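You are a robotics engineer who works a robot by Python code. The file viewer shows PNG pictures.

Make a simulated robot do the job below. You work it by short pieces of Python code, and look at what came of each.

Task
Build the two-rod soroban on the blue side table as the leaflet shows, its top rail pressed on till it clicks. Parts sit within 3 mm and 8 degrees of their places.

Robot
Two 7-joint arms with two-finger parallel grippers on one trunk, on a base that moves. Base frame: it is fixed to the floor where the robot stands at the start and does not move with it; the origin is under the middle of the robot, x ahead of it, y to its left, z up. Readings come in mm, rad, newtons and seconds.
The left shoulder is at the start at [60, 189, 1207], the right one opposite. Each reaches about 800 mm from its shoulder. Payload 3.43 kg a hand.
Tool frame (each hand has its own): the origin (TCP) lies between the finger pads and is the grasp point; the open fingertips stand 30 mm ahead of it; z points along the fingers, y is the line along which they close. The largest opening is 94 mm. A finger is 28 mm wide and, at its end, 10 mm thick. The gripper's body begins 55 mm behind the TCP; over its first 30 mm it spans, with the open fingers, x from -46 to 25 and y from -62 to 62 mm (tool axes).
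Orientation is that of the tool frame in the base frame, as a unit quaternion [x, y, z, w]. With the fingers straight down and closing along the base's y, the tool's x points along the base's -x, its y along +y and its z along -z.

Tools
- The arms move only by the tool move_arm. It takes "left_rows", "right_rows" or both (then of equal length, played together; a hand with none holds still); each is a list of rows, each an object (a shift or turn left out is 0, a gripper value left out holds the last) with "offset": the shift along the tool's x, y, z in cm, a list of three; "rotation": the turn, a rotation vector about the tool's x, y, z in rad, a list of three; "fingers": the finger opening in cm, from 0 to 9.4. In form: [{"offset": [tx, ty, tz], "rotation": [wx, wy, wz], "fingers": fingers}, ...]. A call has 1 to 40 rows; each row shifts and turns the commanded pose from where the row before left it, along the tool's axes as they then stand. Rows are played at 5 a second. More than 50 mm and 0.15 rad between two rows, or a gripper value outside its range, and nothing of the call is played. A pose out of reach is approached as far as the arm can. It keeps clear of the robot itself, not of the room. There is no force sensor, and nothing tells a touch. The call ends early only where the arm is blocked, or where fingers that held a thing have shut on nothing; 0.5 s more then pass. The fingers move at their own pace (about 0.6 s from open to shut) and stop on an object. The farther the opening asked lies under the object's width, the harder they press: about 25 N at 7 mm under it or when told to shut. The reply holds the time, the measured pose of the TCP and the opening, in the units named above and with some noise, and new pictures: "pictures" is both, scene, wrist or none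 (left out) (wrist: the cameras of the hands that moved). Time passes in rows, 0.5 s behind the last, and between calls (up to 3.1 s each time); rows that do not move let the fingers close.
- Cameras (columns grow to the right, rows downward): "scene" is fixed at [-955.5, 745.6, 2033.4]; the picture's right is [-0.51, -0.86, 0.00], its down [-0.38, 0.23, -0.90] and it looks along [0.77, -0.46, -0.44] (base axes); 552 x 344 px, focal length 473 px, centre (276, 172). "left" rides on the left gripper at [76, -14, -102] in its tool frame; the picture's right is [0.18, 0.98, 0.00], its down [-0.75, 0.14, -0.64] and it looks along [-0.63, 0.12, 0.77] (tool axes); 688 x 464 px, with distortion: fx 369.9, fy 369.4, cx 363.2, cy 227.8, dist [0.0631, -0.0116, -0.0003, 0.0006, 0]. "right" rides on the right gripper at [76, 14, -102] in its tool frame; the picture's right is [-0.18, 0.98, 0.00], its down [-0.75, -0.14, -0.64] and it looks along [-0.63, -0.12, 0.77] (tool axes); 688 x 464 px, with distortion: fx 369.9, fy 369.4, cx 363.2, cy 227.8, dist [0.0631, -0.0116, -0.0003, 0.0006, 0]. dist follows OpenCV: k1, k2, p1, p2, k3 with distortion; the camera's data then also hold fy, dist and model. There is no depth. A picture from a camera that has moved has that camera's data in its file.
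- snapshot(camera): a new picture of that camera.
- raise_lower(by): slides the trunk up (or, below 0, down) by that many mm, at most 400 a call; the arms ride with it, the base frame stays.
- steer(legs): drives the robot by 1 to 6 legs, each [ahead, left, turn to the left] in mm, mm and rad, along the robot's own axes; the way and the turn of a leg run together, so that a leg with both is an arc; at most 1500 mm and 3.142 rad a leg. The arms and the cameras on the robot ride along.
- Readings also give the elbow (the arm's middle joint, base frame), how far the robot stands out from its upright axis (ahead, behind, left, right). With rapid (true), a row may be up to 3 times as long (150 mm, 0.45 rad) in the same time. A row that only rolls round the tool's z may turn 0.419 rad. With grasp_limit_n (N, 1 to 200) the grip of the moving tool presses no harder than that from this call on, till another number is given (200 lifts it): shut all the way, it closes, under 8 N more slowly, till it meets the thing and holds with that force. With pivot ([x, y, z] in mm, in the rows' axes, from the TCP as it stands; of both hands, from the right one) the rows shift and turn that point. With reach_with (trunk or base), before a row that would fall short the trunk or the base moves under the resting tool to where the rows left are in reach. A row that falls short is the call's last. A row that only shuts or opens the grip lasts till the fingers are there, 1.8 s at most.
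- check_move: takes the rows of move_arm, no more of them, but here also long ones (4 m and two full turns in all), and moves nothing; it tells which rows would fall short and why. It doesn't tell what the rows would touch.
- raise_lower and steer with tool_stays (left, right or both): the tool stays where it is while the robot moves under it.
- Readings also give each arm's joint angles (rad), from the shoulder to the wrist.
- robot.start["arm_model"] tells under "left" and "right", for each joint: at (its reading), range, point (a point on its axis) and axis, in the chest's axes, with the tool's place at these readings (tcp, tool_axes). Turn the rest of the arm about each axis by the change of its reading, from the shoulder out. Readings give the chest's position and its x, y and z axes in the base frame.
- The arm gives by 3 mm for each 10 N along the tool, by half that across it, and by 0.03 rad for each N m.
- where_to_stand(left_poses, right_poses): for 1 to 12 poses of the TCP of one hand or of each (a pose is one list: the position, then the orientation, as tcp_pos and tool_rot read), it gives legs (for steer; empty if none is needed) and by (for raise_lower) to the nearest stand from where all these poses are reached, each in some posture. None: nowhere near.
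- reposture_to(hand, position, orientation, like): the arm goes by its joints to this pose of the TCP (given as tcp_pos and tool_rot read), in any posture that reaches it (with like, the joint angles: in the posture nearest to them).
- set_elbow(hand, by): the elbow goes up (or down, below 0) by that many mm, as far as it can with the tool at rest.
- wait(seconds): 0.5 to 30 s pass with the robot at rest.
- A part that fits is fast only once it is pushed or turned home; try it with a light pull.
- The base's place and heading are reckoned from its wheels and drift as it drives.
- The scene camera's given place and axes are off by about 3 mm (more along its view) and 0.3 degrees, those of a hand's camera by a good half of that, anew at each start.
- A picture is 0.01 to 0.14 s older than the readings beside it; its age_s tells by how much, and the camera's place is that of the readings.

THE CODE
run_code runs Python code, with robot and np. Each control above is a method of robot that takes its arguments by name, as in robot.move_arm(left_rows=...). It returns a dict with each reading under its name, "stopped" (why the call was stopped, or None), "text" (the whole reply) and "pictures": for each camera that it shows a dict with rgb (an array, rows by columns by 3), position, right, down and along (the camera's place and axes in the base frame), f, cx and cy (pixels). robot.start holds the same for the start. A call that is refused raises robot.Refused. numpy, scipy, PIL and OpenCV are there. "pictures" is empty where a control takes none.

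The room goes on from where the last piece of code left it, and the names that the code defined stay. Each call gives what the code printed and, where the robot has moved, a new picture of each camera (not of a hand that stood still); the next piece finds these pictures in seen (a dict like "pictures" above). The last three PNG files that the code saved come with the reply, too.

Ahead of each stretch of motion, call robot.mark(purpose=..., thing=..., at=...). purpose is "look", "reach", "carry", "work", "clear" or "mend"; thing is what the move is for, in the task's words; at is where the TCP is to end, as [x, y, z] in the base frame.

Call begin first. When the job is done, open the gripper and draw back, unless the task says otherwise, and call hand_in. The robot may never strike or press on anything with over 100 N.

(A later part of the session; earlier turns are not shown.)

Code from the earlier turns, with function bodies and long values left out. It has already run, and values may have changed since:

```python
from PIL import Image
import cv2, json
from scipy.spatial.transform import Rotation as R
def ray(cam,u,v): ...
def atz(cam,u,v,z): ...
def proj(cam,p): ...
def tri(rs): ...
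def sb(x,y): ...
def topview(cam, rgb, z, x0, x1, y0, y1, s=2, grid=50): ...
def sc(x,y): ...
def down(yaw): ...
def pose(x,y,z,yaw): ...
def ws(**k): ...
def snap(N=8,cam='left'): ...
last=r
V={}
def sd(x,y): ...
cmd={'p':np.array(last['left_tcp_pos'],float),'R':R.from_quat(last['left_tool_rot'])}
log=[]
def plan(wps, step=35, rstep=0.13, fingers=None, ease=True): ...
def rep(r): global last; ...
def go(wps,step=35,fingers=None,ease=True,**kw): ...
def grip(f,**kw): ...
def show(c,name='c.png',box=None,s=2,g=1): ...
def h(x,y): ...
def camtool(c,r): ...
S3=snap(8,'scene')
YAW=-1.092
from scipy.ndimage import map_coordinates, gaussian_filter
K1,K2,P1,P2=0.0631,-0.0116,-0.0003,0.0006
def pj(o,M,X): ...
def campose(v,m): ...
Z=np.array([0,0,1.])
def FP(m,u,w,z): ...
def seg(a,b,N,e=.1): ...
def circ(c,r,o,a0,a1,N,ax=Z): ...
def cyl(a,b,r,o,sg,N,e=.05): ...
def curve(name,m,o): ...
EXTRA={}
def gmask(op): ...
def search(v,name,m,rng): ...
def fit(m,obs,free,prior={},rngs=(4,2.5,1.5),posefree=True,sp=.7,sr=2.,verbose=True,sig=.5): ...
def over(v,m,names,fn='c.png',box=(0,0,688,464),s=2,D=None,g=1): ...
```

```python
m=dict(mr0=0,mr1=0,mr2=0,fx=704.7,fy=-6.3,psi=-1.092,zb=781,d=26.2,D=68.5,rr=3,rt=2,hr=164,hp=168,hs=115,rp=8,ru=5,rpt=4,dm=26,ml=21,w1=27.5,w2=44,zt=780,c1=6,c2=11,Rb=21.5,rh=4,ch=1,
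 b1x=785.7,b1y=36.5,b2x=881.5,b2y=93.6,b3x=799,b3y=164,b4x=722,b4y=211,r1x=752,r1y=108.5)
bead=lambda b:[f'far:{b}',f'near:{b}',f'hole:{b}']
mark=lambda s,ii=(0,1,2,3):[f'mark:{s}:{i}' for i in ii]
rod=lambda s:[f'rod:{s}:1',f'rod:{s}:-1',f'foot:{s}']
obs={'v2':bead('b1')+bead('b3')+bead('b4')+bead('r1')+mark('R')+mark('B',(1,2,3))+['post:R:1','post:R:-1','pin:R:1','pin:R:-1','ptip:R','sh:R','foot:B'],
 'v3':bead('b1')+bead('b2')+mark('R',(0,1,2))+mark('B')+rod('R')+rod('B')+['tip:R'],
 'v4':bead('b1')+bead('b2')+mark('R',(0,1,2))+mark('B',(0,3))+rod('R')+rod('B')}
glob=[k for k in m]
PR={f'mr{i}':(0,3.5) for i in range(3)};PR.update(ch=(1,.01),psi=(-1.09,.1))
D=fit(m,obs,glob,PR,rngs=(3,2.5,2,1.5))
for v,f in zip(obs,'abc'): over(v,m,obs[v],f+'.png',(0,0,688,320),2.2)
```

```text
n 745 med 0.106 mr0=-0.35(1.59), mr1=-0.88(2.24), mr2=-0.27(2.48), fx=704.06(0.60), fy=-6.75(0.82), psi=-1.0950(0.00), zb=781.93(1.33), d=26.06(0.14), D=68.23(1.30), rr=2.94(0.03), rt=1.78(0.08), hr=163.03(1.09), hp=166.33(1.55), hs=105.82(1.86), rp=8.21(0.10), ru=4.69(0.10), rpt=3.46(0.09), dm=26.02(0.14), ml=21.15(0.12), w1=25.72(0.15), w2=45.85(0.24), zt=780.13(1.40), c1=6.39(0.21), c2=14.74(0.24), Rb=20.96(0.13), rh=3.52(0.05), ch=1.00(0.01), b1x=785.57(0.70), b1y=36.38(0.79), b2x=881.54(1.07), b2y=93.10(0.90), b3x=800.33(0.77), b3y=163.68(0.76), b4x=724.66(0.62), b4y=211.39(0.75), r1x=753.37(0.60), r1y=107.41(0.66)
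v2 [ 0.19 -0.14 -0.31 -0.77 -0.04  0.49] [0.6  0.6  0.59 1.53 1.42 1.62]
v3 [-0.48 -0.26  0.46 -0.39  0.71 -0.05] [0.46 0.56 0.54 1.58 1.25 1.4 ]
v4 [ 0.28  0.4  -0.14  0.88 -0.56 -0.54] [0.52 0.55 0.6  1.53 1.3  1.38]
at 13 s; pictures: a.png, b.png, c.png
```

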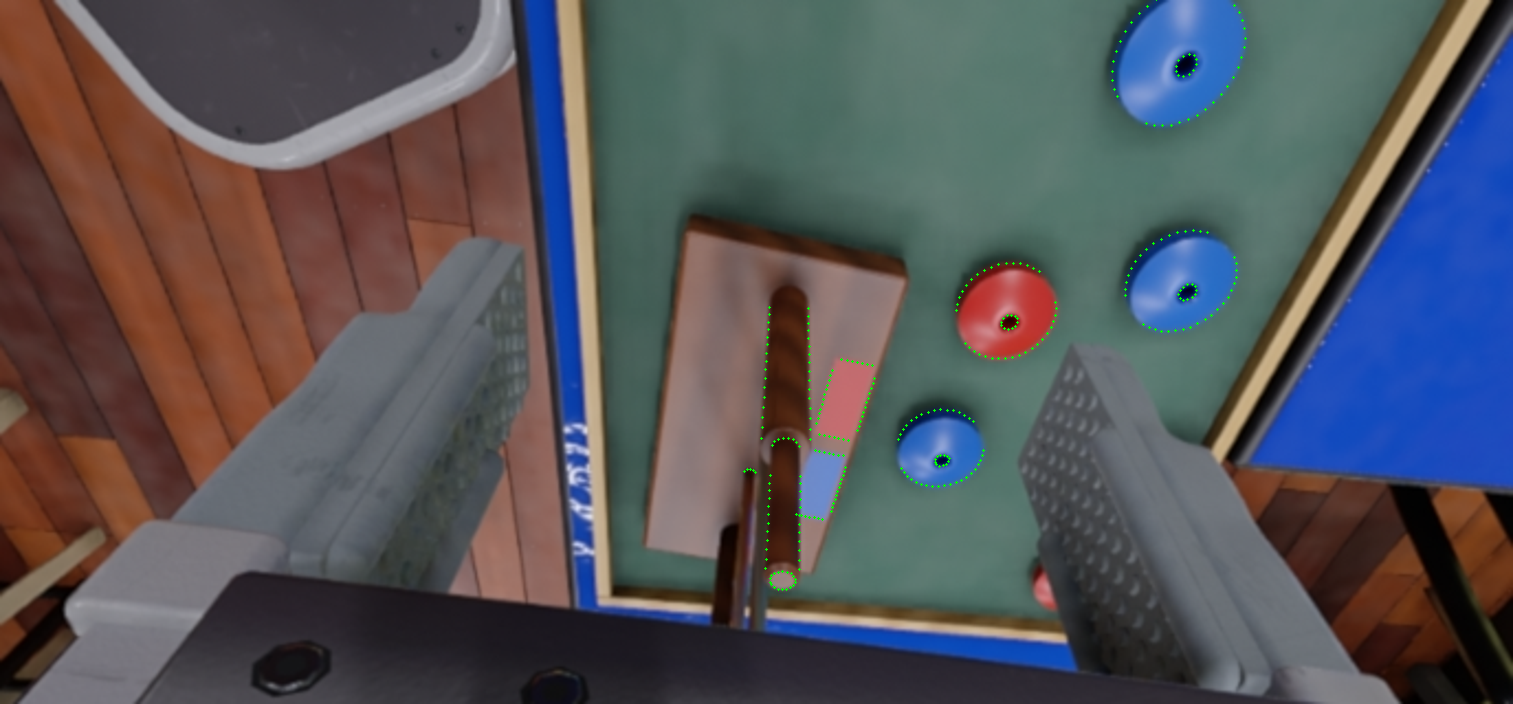

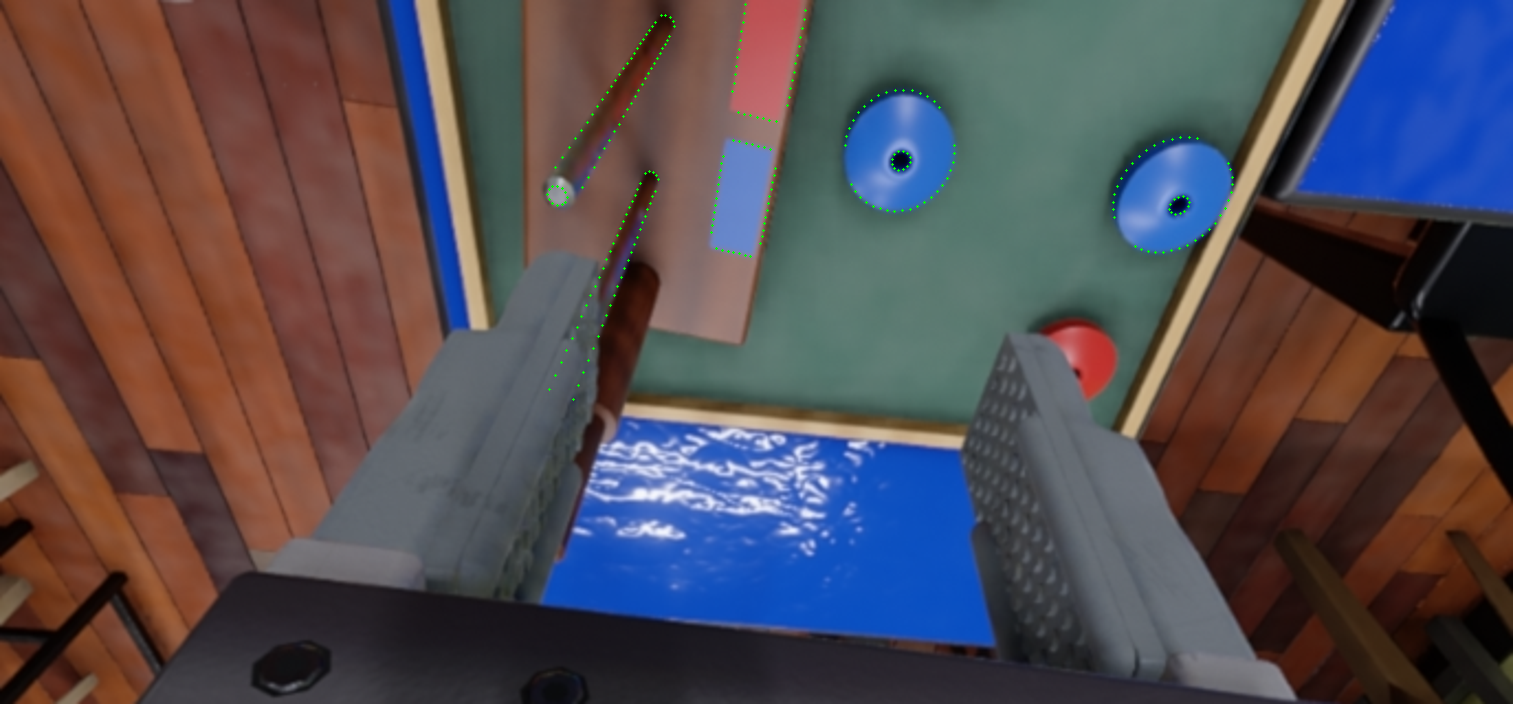

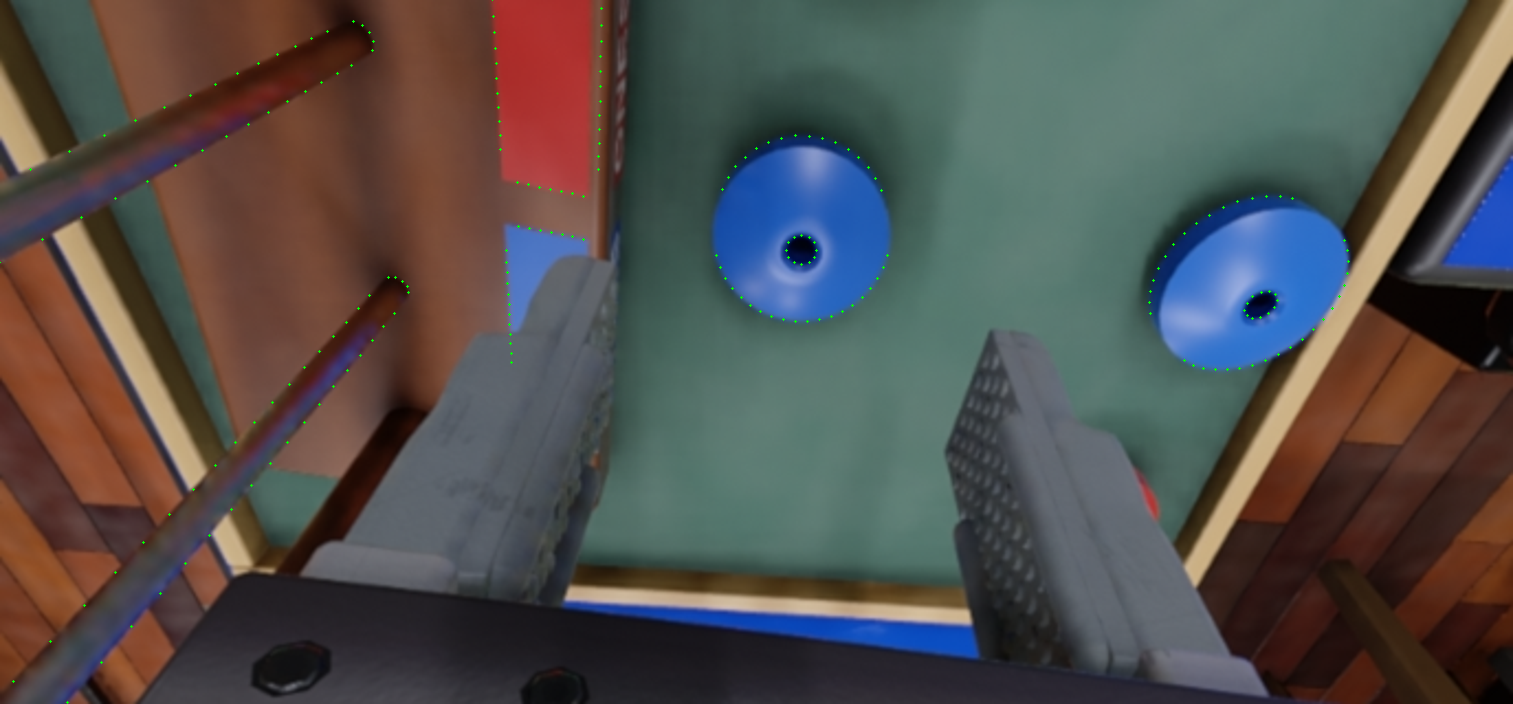

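```python
CT=np.array([76.3,-14.3,-102.5])
Mt=np.array([[.1844,.9828,0],[-.7532,.1413,-.6425],[-.6314,.1184,.7663]]).T
U,_,Vt=np.linalg.svd(Mt);Mt=U@Vt
TC=dict(V['v4']);TC.update(position=CT,right=Mt[:,0],down=Mt[:,1],along=Mt[:,2])
for p in [(902,299),(860,410),(557,238),(976,312),(927,427),(475,223)]:
    print(p,atz(TC,*h(*p),30).round(1))
a=np.concatenate([V['v2']['rgb'][90:250,190:530],V['v4']['rgb'][90:250,190:530]],0);show(a,'a.png',s=4)
```

```text
(902, 299) [13.4 32.5 30. ]
(860, 410) [-14.2  32.6  30. ]
(557, 238) [ 13.5 -34.8  30. ]
(976, 312) [13.2 47.9 30. ]
(927, 427) [-16.   48.7  30. ]
(475, 223) [ 13.5 -49.5  30. ]
at 13 s; pictures: a.png
```

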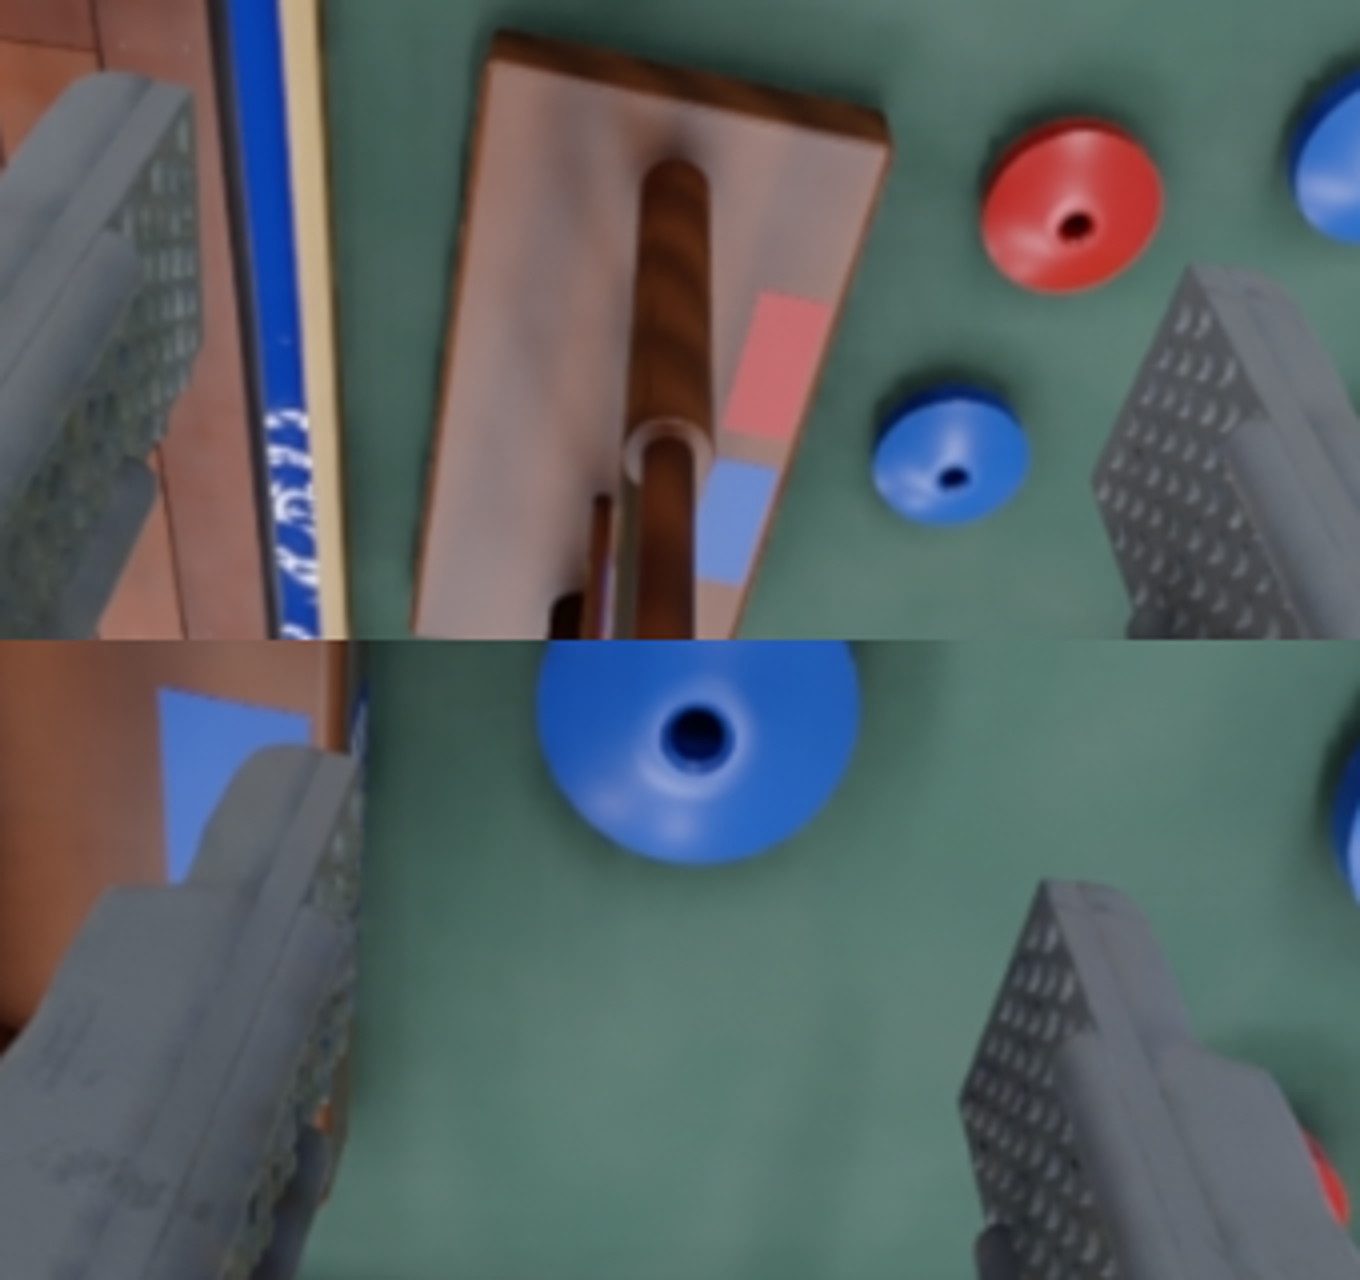

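```python
def toolpose(v):
    o,M=campose(v,m);Mm=Mt@R.from_rotvec([m['mr0']/1e3,m['mr1']/1e3,m['mr2']/1e3]).as_matrix()
    Q=R.from_matrix(M@Mm.T);return o-Q.apply(CT),Q
for v,l in zip(('v2','v3','v4'),log):
    p,Q=toolpose(v);V[v]['cmd']=l[:2];print(v,(p-l[0]).round(2),(Q*l[1].inv()).as_rotvec().round(4))
def view(v):
    V[v]=snap(6);V[v]['op']=last['left_opening'];V[v]['cmd']=(cmd['p'].copy(),cmd['R']);V[v]['r']={k:x for k,x in last.items() if k!='pictures'}
    p,Q=toolpose(v);print(v,'camTCP',p.round(2),'err',(p-cmd['p']).round(2),(Q*cmd['R'].inv()).as_rotvec().round(4))
    return V[v]
p,Q=toolpose('v4');e=p-cmd['p']
tgt=np.array([m['b1x'],m['b1y'],793])-down(YAW).apply([-.5,-1,0])-e
print(tgt)
go([(tgt,down(YAW))],step=25)
view('v5');show(V['v5'],'a.png')
```

```text
v2 [-0.12 -1.11  1.82] [ 0.0039  0.0027 -0.0001]
v3 [-0.29 -1.91  1.2 ] [0.0022 0.0047 0.    ]
v4 [-0.58 -1.51  0.8 ] [-0.0026  0.0003  0.002 ]
[786.80788823  38.78720327 792.19950866]
t 14.3 tcp [786.1  38.6 792.4] err [-0.7 -0.2  0.2] rerr [-0.0034  0.0021  0.0009] open 64.0 chest [223.4, -161.5, 1207.2] stop None
v5 camTCP [785.87  38.21 794.38] err [-0.94 -0.58  2.18] [-0.004   0.0014  0.0011]
at 14 s; pictures: scene, left, a.png
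```

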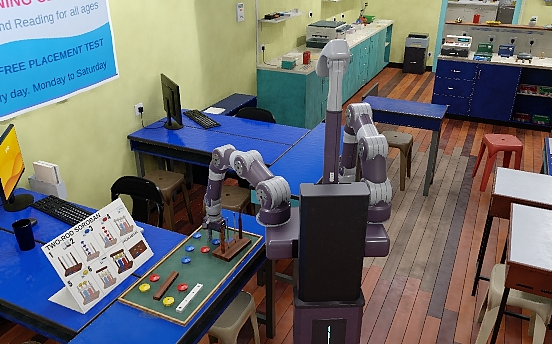

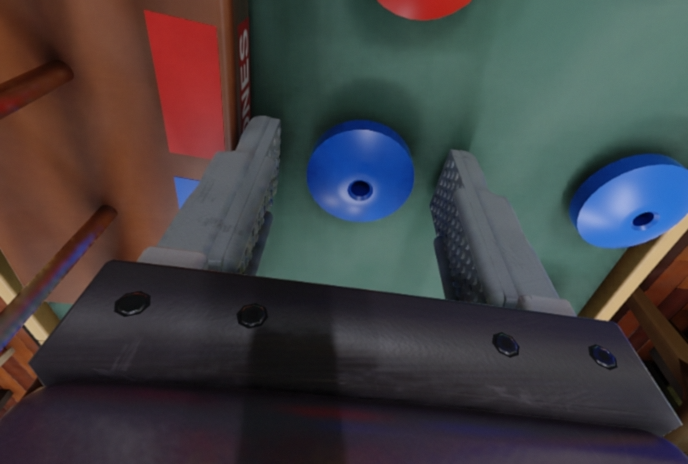

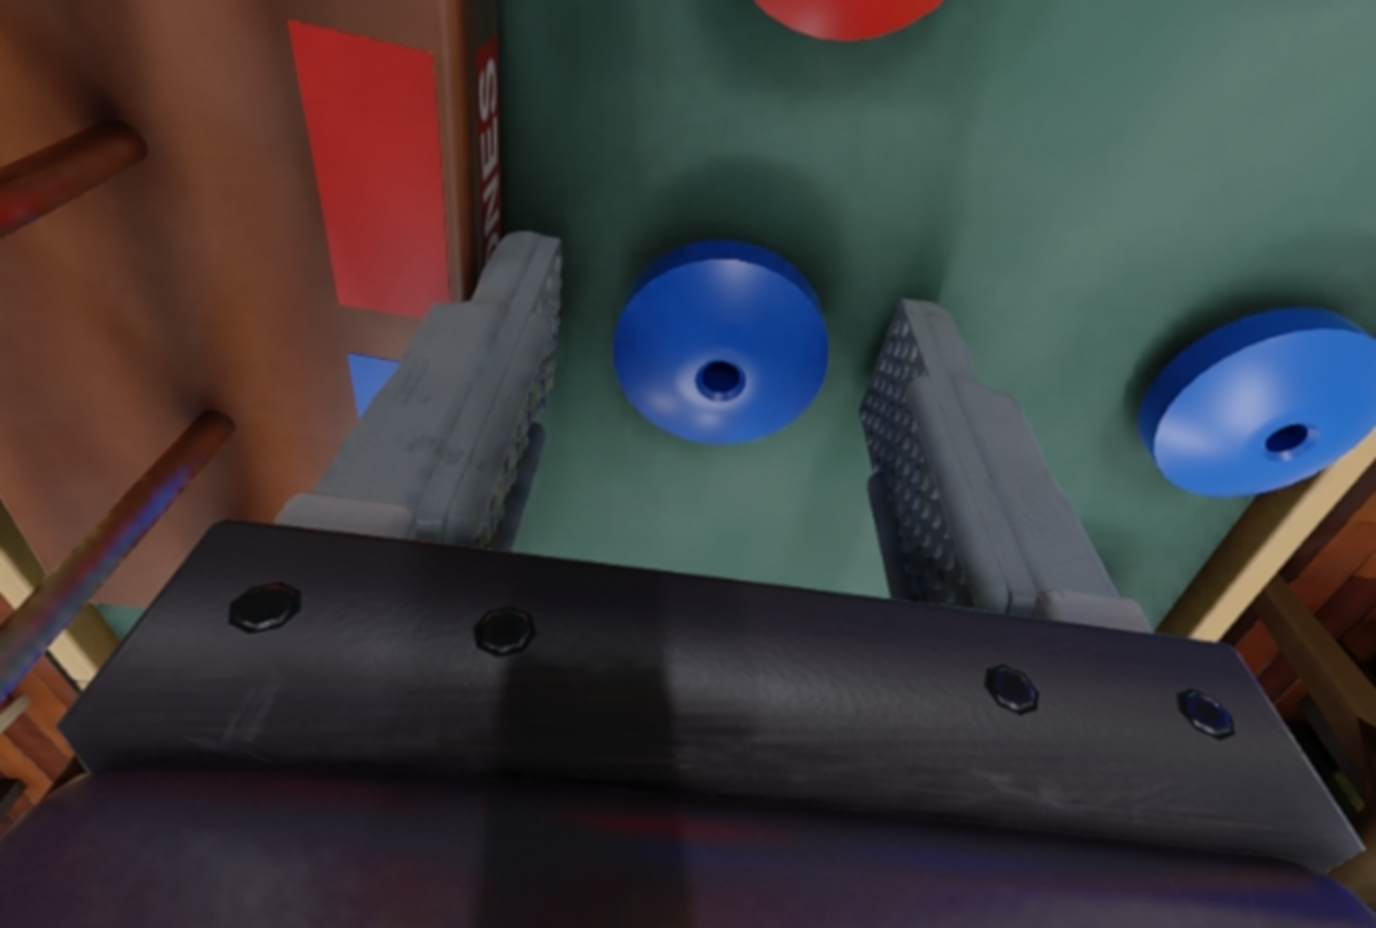

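```python
obs['v5']=bead('b1')+bead('b2')+mark('R')+mark('B',(0,3))+rod('R')+rod('B')+['far:r1']
D=fit(m,obs,glob,PR,rngs=(3,2,1.5))
p,Q=toolpose('v5');print('tcp',p,'bead centre in tool',Q.inv().apply(np.array([m['b1x'],m['b1y'],m['zt']-(m['c1']+m['c2'])/2])-p))
over('v5',m,obs['v5'],'a.png',(280,100,450,240),7)
```

```text
n 905 med 0.102 mr0=-0.45(1.39), mr1=-0.84(2.11), mr2=-0.25(2.41), fx=703.95(0.53), fy=-6.54(0.62), psi=-1.0950(0.00), zb=782.44(0.86), d=26.03(0.10), D=68.36(1.20), rr=2.94(0.02), rt=1.79(0.08), hr=162.84(0.89), hp=166.27(1.33), hs=106.01(1.67), rp=8.19(0.10), ru=4.70(0.10), rpt=3.45(0.09), dm=25.98(0.10), ml=21.11(0.08), w1=25.68(0.11), w2=45.96(0.18), zt=780.40(0.86), c1=6.63(0.12), c2=14.83(0.15), Rb=20.99(0.08), rh=3.53(0.04), ch=1.00(0.01), b1x=785.46(0.54), b1y=36.42(0.60), b2x=881.54(0.75), b2y=93.17(0.74), b3x=800.34(0.56), b3y=163.60(0.61), b4x=724.72(0.51), b4y=211.29(0.59), r1x=753.41(0.43), r1y=107.35(0.51)
v2 [ 0.39 -0.26 -0.39 -0.65  0.16  0.55] [0.57 0.57 0.58 1.42 1.32 1.49]
v3 [-0.59 -0.17  0.6  -0.21  0.62 -0.37] [0.4  0.53 0.52 1.52 1.16 1.23]
v4 [ 0.19  0.5   0.18  0.98 -0.28 -0.79] [0.42 0.44 0.42 1.4  1.16 1.17]
v5 [ 0.01 -0.07 -0.39 -0.43 -0.41  0.5 ] [0.42 0.44 0.53 1.47 1.34 1.17]
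tcp [785.95137729  38.11840575 794.03361564] bead centre in tool [-1.18977254 -1.15170695 24.37619909]
at 14 s; pictures: a.png
```

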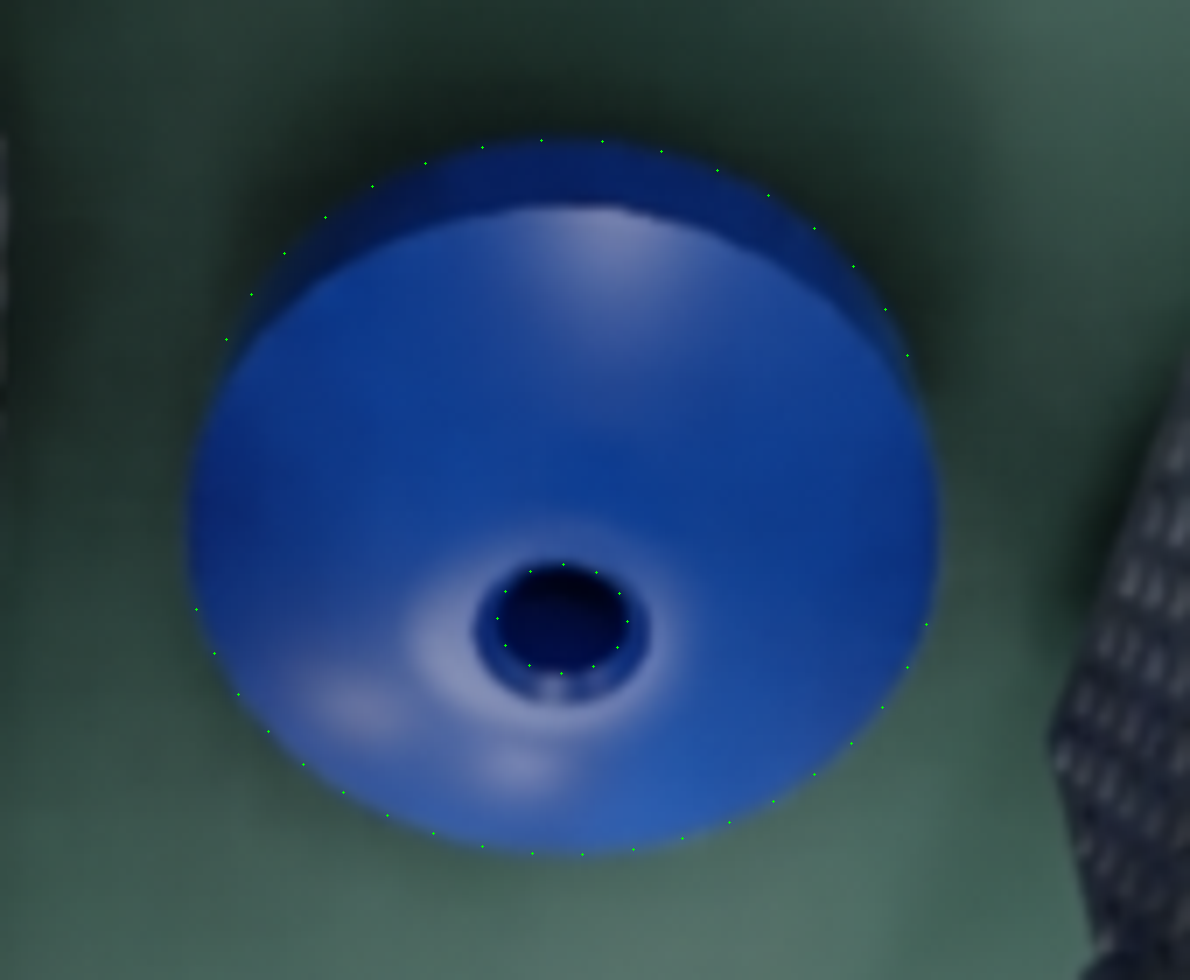

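```python
grip(0,grasp_limit_n=12)
view('g1')
YAW=m['psi'];Q0=down(YAW)
def arc(p0,p1,ztop,r=35):
    # up from p0, rounded corner, across to p1 (at ztop)
    p0=np.array(p0,float);p1=np.array(p1,float);d=(p1-p0)*[1,1,0];L=np.linalg.norm(d);d/=L;r=min(r,L*.5)
    return [np.r_[p0[:2],ztop-r]+d*r*(1-np.cos(a))+Z*r*np.sin(a) for a in np.linspace(0,np.pi/2,5)]+[p1]
tipB=FP(m,m['d'],0,m['hr'])
tgt=tipB+[0,0,10]-Q0.apply([-1.2,-1.1,35])-[-.3,-1.5,1.3]
print(tipB,tgt)
robot.mark(purpose='carry',thing='first blue bead',at=[float(tgt[0]),float(tgt[1]),915.])
go([(w,Q0) for w in arc(cmd['p'],tgt,tgt[2]+3,30)],step=32)
view('v6');show(V['v6'],'a.png')
```

```text
t 16.4 tcp [786.6  38.6 792. ] err [-0.2 -0.2 -0.2] rerr [ 0.0024  0.0079 -0.0019] open 40.9 chest [223.2, -161.6, 1207.1] stop None
g1 camTCP [786.42  38.12 794.03] err [-0.39 -0.66  1.83] [ 0.0007  0.0069 -0.0004]
[715.87517926 -29.67771218 945.27740912] [716.60341475 -26.6071663  988.97740912]
t 18.9 tcp [715.9 -27.4 990.4] err [-0.7 -0.8  1.4] rerr [0.0021 0.0034 0.0039] open 40.9 chest [223.7, -161.5, 1207.0] stop None
v6 camTCP [716.32 -26.71 991.43] err [-0.28 -0.1   2.45] [0.0009 0.0044 0.0036]
at 19 s; pictures: scene, left, a.png
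```

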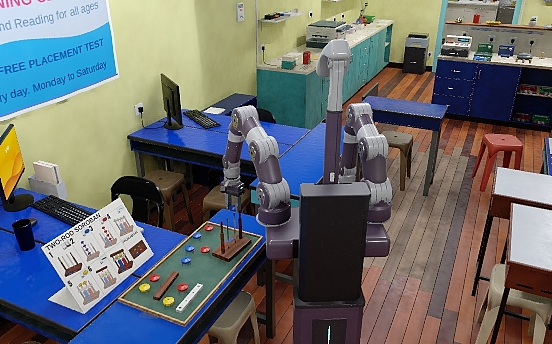

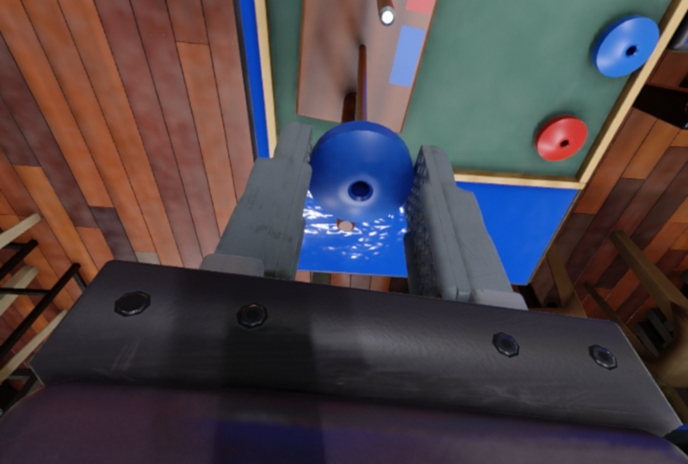

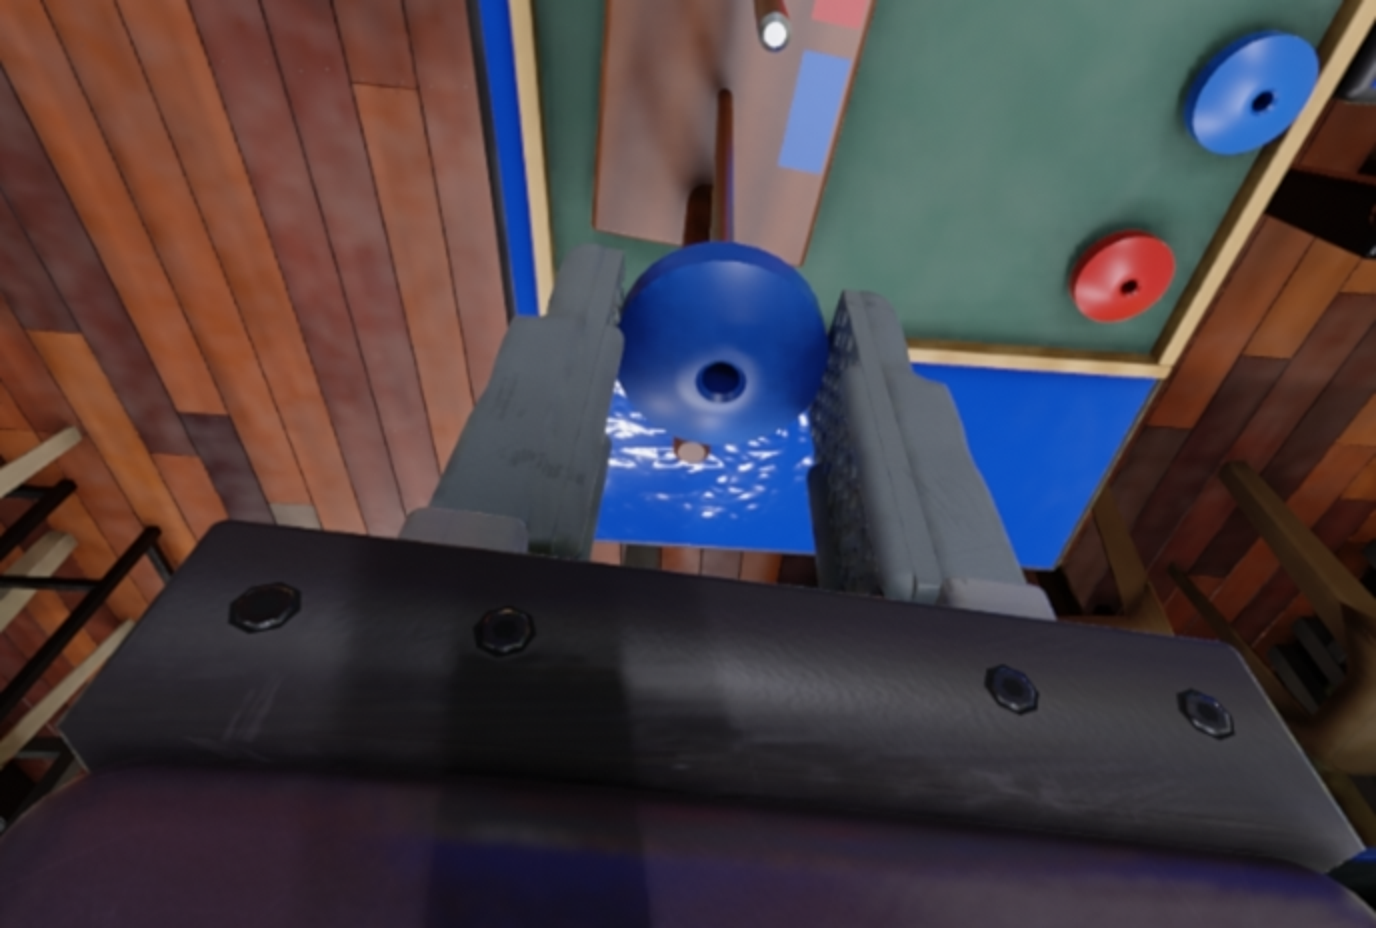

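```python
def hax(m): 
    a=np.array([m['hta'],m['htb'],1e3]);return a/np.linalg.norm(a)
def hc(m,dz): return np.array([m['hx'],m['hy'],m['hz']])+hax(m)*((m['c1']+m['c2'])/2-dz)
EXTRA['hfar']=lambda k,m,o:circ(hc(m,m['c1']),m['Rb'],o,115,245,20,hax(m))
EXTRA['htop']=lambda k,m,o:circ(hc(m,m['c1']),m['Rb'],o,-50,50,14,hax(m))
EXTRA['hnear']=lambda k,m,o:circ(hc(m,m['c2']),m['Rb'],o,-65,65,20,hax(m))
EXTRA['hhole']=lambda k,m,o:circ(hc(m,m['ch']),m['rh'],o,70,290,12,hax(m))
EXTRA['hcham']=lambda k,m,o:circ(hc(m,m['cc']),m['rc'],o,60,300,12,hax(m))
HB=['hfar','htop','hnear','hhole','hcham']
# calibrate chamfer on v5
m.update(hx=m['b1x'],hy=m['b1y'],hz=m['zt']-(m['c1']+m['c2'])/2,hta=0,htb=0,cc=-.2,rc=4.7)
fit(m,{'v5':['hcham']},['cc','rc'],posefree=False,rngs=(1.5,1))
def inhand(v,init=(-1.2,-1.1,24.4),verbose=False):
    p,Q=toolpose(v);c=p+Q.apply(init);m.update(hx=c[0],hy=c[1],hz=c[2],hta=0,htb=0)
    fit(m,{v:['hfar','hnear']},['hx','hy','hz'],{'hz':(c[2],1.5)},posefree=False,rngs=(5,3),verbose=False)
    fit(m,{v:HB},['hx','hy','hz','hta','htb'],{'hz':(c[2],.7),'hta':(0,30),'htb':(0,30)},posefree=False,rngs=(1.5,1.2),verbose=verbose)
    b=Q.inv().apply(np.array([m['hx'],m['hy'],m['hz']])-p);print(v,'bead in tool',b.round(2),'tilt',round(m['hta']),round(m['htb']))
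    return b
inhand('v5',verbose=True);inhand('g1')
def beadmask(v):
    M=gmask(V[v]['op']);cv2.ellipse(M,(360,171),(61,58),0,0,360,1,-1);V[v]['mask']=M
beadmask('v6')
m['r2x'],m['r2y']=atz(V['v6'],*h(1130,287),779.4)[:2];glob+=['r2x','r2y']
obs['v6']=bead('b2')+bead('r2')+mark('B')+mark('R',(0,1,2))+rod('B')+['tip:R','ptip:B']
D=fit(m,obs,glob,PR,rngs=(3,2,1.5))
b=inhand('v6',verbose=True)
p,Q=toolpose('v6');print(p,p-cmd['p'])
tipB=FP(m,m['d'],0,m['hr']);print('bottom - tip',hc(m,21.5)-tipB)
over('v6',m,obs['v6']+HB,'a.png',(270,0,470,250),5)
```

```text
n 11 med 0.026 cc=-0.45(0.19), rc=4.70(0.08)
n 75 med 0.093 hx=785.47(0.11), hy=36.39(0.12), hz=769.58(0.23), hta=0.98(5.50), htb=1.72(5.12)
v5 bead in tool [-1.22 -1.16 24.46] tilt 1 2
g1 bead in tool [-1.42 -1.16 24.23] tilt 11 5
n 1106 med 0.106 mr0=-0.54(1.25), mr1=-0.58(1.95), mr2=-0.39(2.24), fx=703.99(0.45), fy=-6.34(0.50), psi=-1.0949(0.00), zb=782.59(0.81), d=26.02(0.09), D=68.70(0.33), rr=2.94(0.02), rt=1.87(0.04), hr=162.69(0.81), hp=166.54(0.60), hs=106.48(0.60), rp=8.17(0.08), ru=4.69(0.09), rpt=3.44(0.09), dm=25.97(0.09), ml=21.11(0.07), w1=25.67(0.09), w2=45.89(0.15), zt=780.58(0.83), c1=6.62(0.12), c2=14.81(0.14), Rb=20.97(0.08), rh=3.50(0.03), ch=1.00(0.01), b1x=785.43(0.48), b1y=36.64(0.53), b2x=881.41(0.69), b2y=93.37(0.68), b3x=800.26(0.54), b3y=163.73(0.57), b4x=724.71(0.50), b4y=211.39(0.57), r1x=753.39(0.40), r1y=107.52(0.46), r2x=911.44(0.81), r2y=19.32(0.79)
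v2 [ 0.57 -0.12 -0.43 -0.76  0.48  0.39] [0.52 0.56 0.56 1.35 1.22 1.39]
v3 [-0.6  -0.11  0.57 -0.02  0.67 -0.3 ] [0.35 0.5  0.44 1.4  1.06 1.1 ]
v4 [ 0.14  0.64  0.21  0.99 -0.31 -0.66] [0.38 0.41 0.4  1.34 1.1  1.04]
v5 [-0.02  0.08 -0.32 -0.45 -0.41  0.51] [0.39 0.4  0.51 1.43 1.3  1.06]
v6 [-0.08 -0.49 -0.04 -0.06 -0.39  0.05] [0.41 0.39 0.45 1.12 1.1  1.11]
n 70 med 0.176 hx=715.96(0.10), hy=-29.12(0.12), hz=966.94(0.23), hta=7.81(6.66), htb=3.92(6.08)
v6 bead in tool [-1.62 -1.09 24.47] tilt 8 4
[716.2833313  -27.20443965 991.41442811] [-0.32008345 -0.59727336  2.437019  ]
bottom - tip [-0.03469748  0.30622943 10.86992218]
at 19 s; pictures: a.png
```

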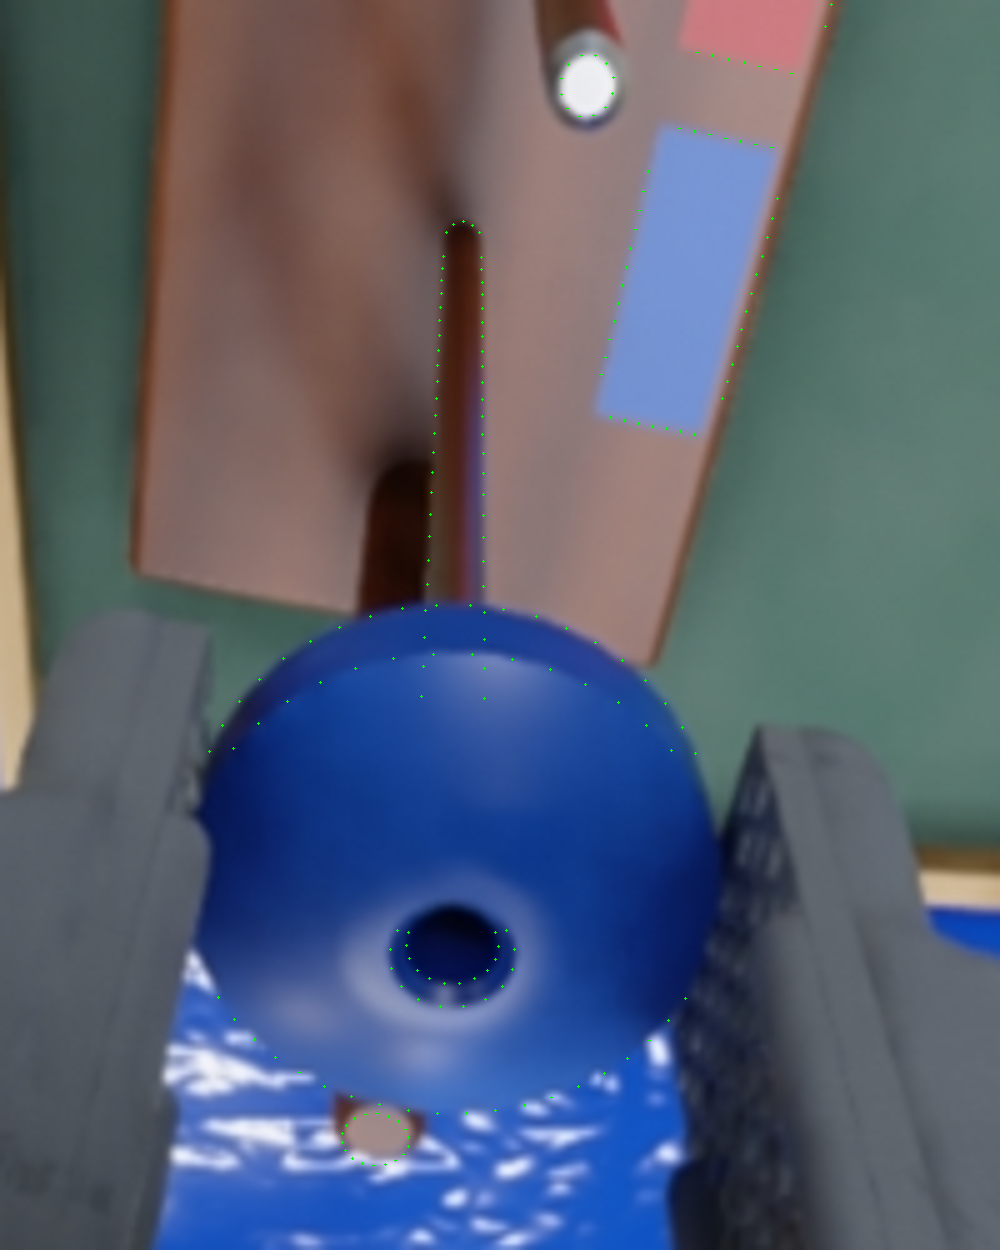

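```python
hoverB=cmd['p']+[0,-.3,0]
go([(hoverB-[0,0,38],Q0)],step=8)
view('v7');inhand('v7');show(V['v7'],'a.png',(200,0,520,300),4)
```

```text
t 20.4 tcp [716.3 -27.5 952.7] err [-0.3 -0.6  1.7] rerr [0.0021 0.0034 0.0039] open 40.9 chest [224.0, -161.4, 1207.0] stop None
v7 camTCP [715.09 -28.39 953.39] err [-1.51 -1.48  2.41] [0.003  0.0049 0.0038]
v7 bead in tool [-1.74 -1.13 24.57] tilt 7 12
at 20 s; pictures: scene, left, a.png
```

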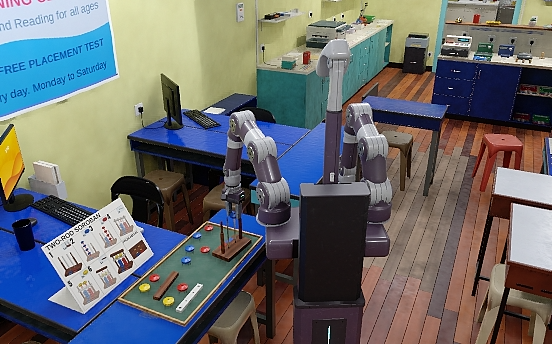

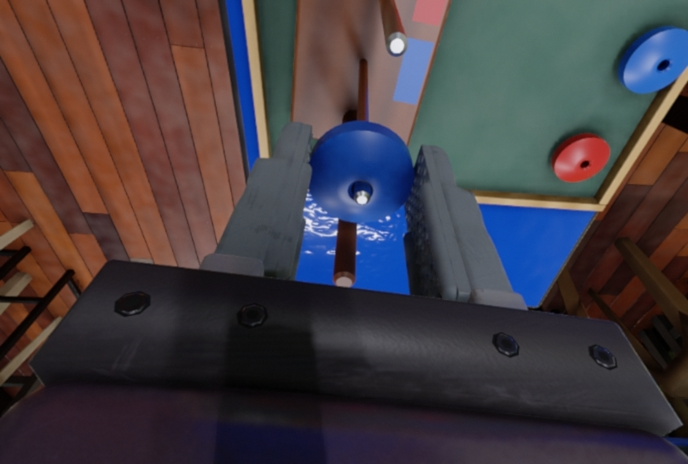

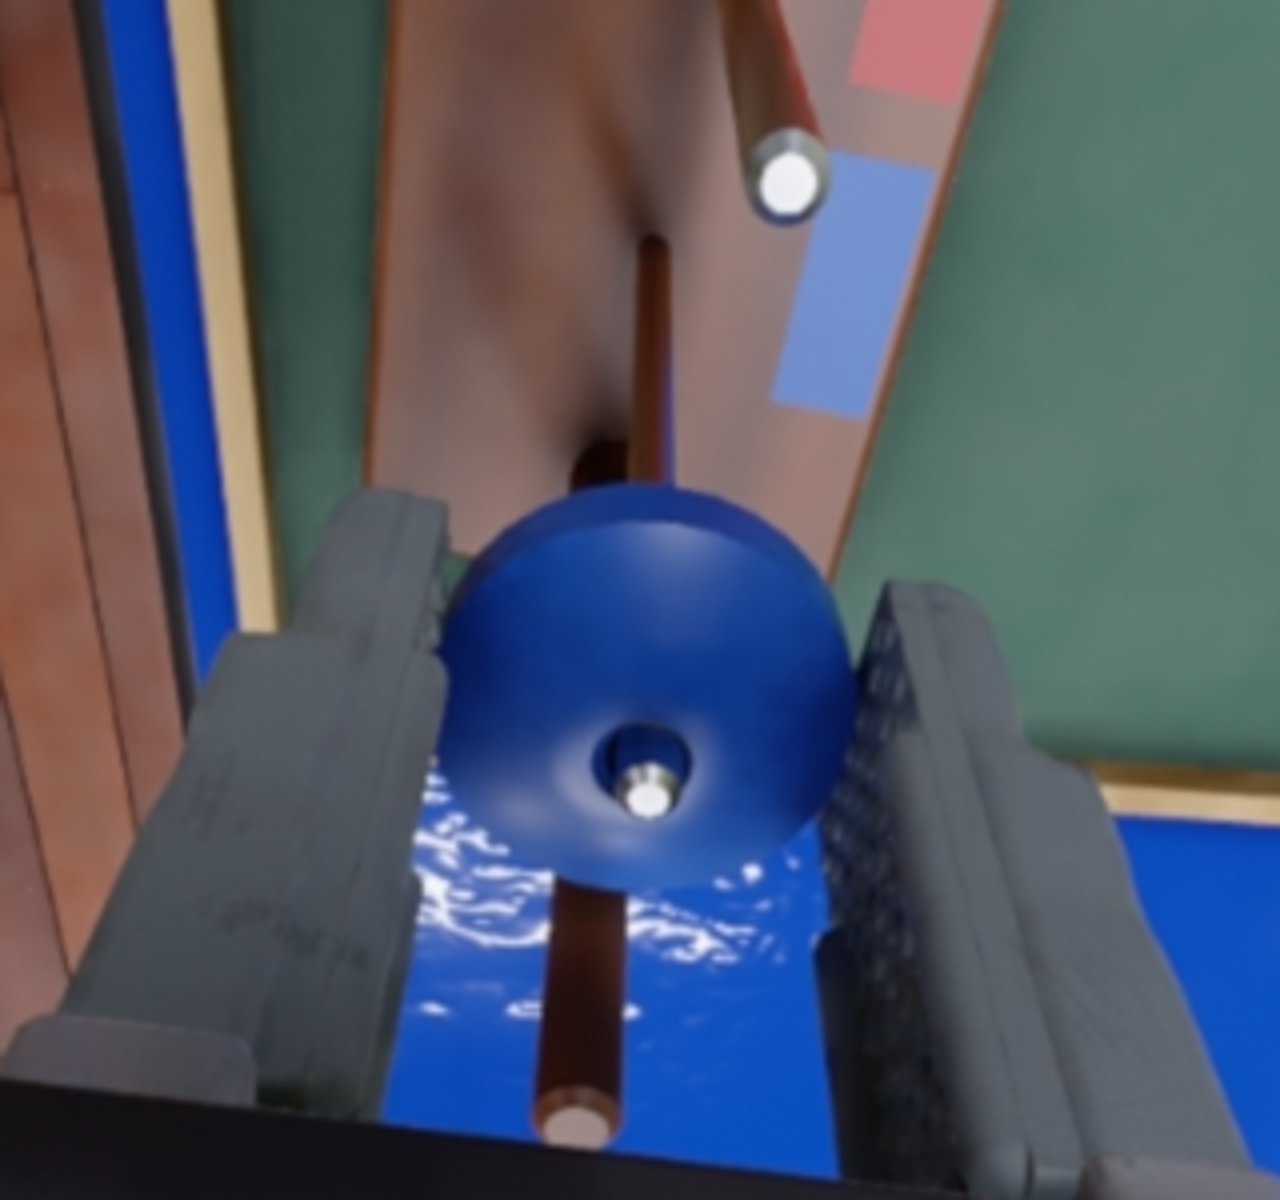

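```python
beadmask('v7');cv2.circle(V['v7']['mask'],(361,199),8,0,-1);cv2.circle(V['v7']['mask'],(344,276),9,0,-1)
obs['v7']=bead('b2')+bead('r2')+mark('B',(1,2,3))+mark('R',(0,1,2))+rod('B')+['tip:R','tip:B','ptip:B','pin:B:1','pin:B:-1']
D=fit(m,obs,glob,PR,rngs=(3,2,1.5))
b=inhand('v7');p,Q=toolpose('v7');print(p,p-cmd['p'])
tipB=FP(m,m['d'],0,m['hr']);off=hc(m,10.7)-tipB;print(off)
hoverB[:2]-=off[:2]
go([(np.r_[hoverB[:2],901],Q0)],step=14)
view('v8');inhand('v8')
robot.mark(purpose='clear',thing='first blue bead',at=[float(x) for x in hoverB])
grip(6.2)
view('v9');show(np.concatenate([V['v8']['rgb'][:300,200:520],V['v9']['rgb'][:300,200:520]],1),'a.png',s=2.2)
```

```text
n 1312 med 0.104 mr0=-0.59(1.03), mr1=-0.93(1.86), mr2=0.26(2.14), fx=703.84(0.40), fy=-6.36(0.42), psi=-1.0948(0.00), zb=782.61(0.79), d=26.01(0.08), D=68.12(0.28), rr=2.93(0.02), rt=1.85(0.03), hr=163.06(0.57), hp=166.06(0.56), hs=105.72(0.54), rp=8.20(0.08), ru=4.73(0.05), rpt=3.48(0.07), dm=25.99(0.08), ml=21.12(0.07), w1=25.70(0.09), w2=45.61(0.15), zt=780.48(0.81), c1=6.62(0.11), c2=14.84(0.13), Rb=21.00(0.08), rh=3.49(0.03), ch=1.00(0.01), b1x=785.36(0.44), b1y=36.53(0.47), b2x=881.51(0.67), b2y=93.27(0.64), b3x=800.23(0.52), b3y=163.66(0.53), b4x=724.63(0.50), b4y=211.42(0.53), r1x=753.28(0.37), r1y=107.44(0.41), r2x=911.43(0.77), r2y=19.19(0.74)
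v2 [ 0.36 -0.07 -0.19 -0.66  0.75  0.39] [0.5  0.54 0.53 1.29 1.14 1.34]
v3 [-0.7  -0.32  0.74  0.48  0.95 -0.06] [0.33 0.4  0.41 1.15 0.98 1.02]
v4 [ 0.05  0.56  0.31  1.32 -0.27 -0.54] [0.36 0.38 0.38 1.27 1.04 0.97]
v5 [-0.06  0.1  -0.26 -0.53 -0.02  0.54] [0.37 0.37 0.5  1.41 1.27 1.  ]
v6 [-0.17 -0.65 -0.08  0.62 -0.37 -0.12] [0.35 0.35 0.4  1.02 0.97 0.99]
v7 [ 0.51  0.38 -0.52 -1.54 -1.01 -0.46] [0.35 0.34 0.36 0.99 0.97 0.95]
v7 bead in tool [-1.82 -1.15 24.69] tilt 5 13
[715.68156733 -28.18746186 953.00693348] [-0.92184742 -1.28029556  2.02952436]
[ -0.35477997  -0.81883858 -17.32329191]
t 21.8 tcp [714.6 -26.5 901.8] err [-2.4 -0.4  0.8] rerr [-0.0007  0.0027  0.0039] open 40.9 chest [224.0, -161.5, 1207.0] stop None
v8 camTCP [716.94 -27.81 904.34] err [-0.02 -1.72  3.34] [0.0012 0.004  0.0032]
v8 bead in tool [-1.94 -1.07 24.8 ] tilt -2 14
t 22.4 tcp [714.3 -26.7 901.9] err [-2.7 -0.6  0.9] rerr [0.0004 0.0045 0.0039] open 61.8 chest [223.9, -161.5, 1207.0] stop None
v9 camTCP [716.64 -27.92 904.38] err [-0.32 -1.83  3.38] [0.001  0.005  0.0032]
at 23 s; pictures: scene, left, a.png
```

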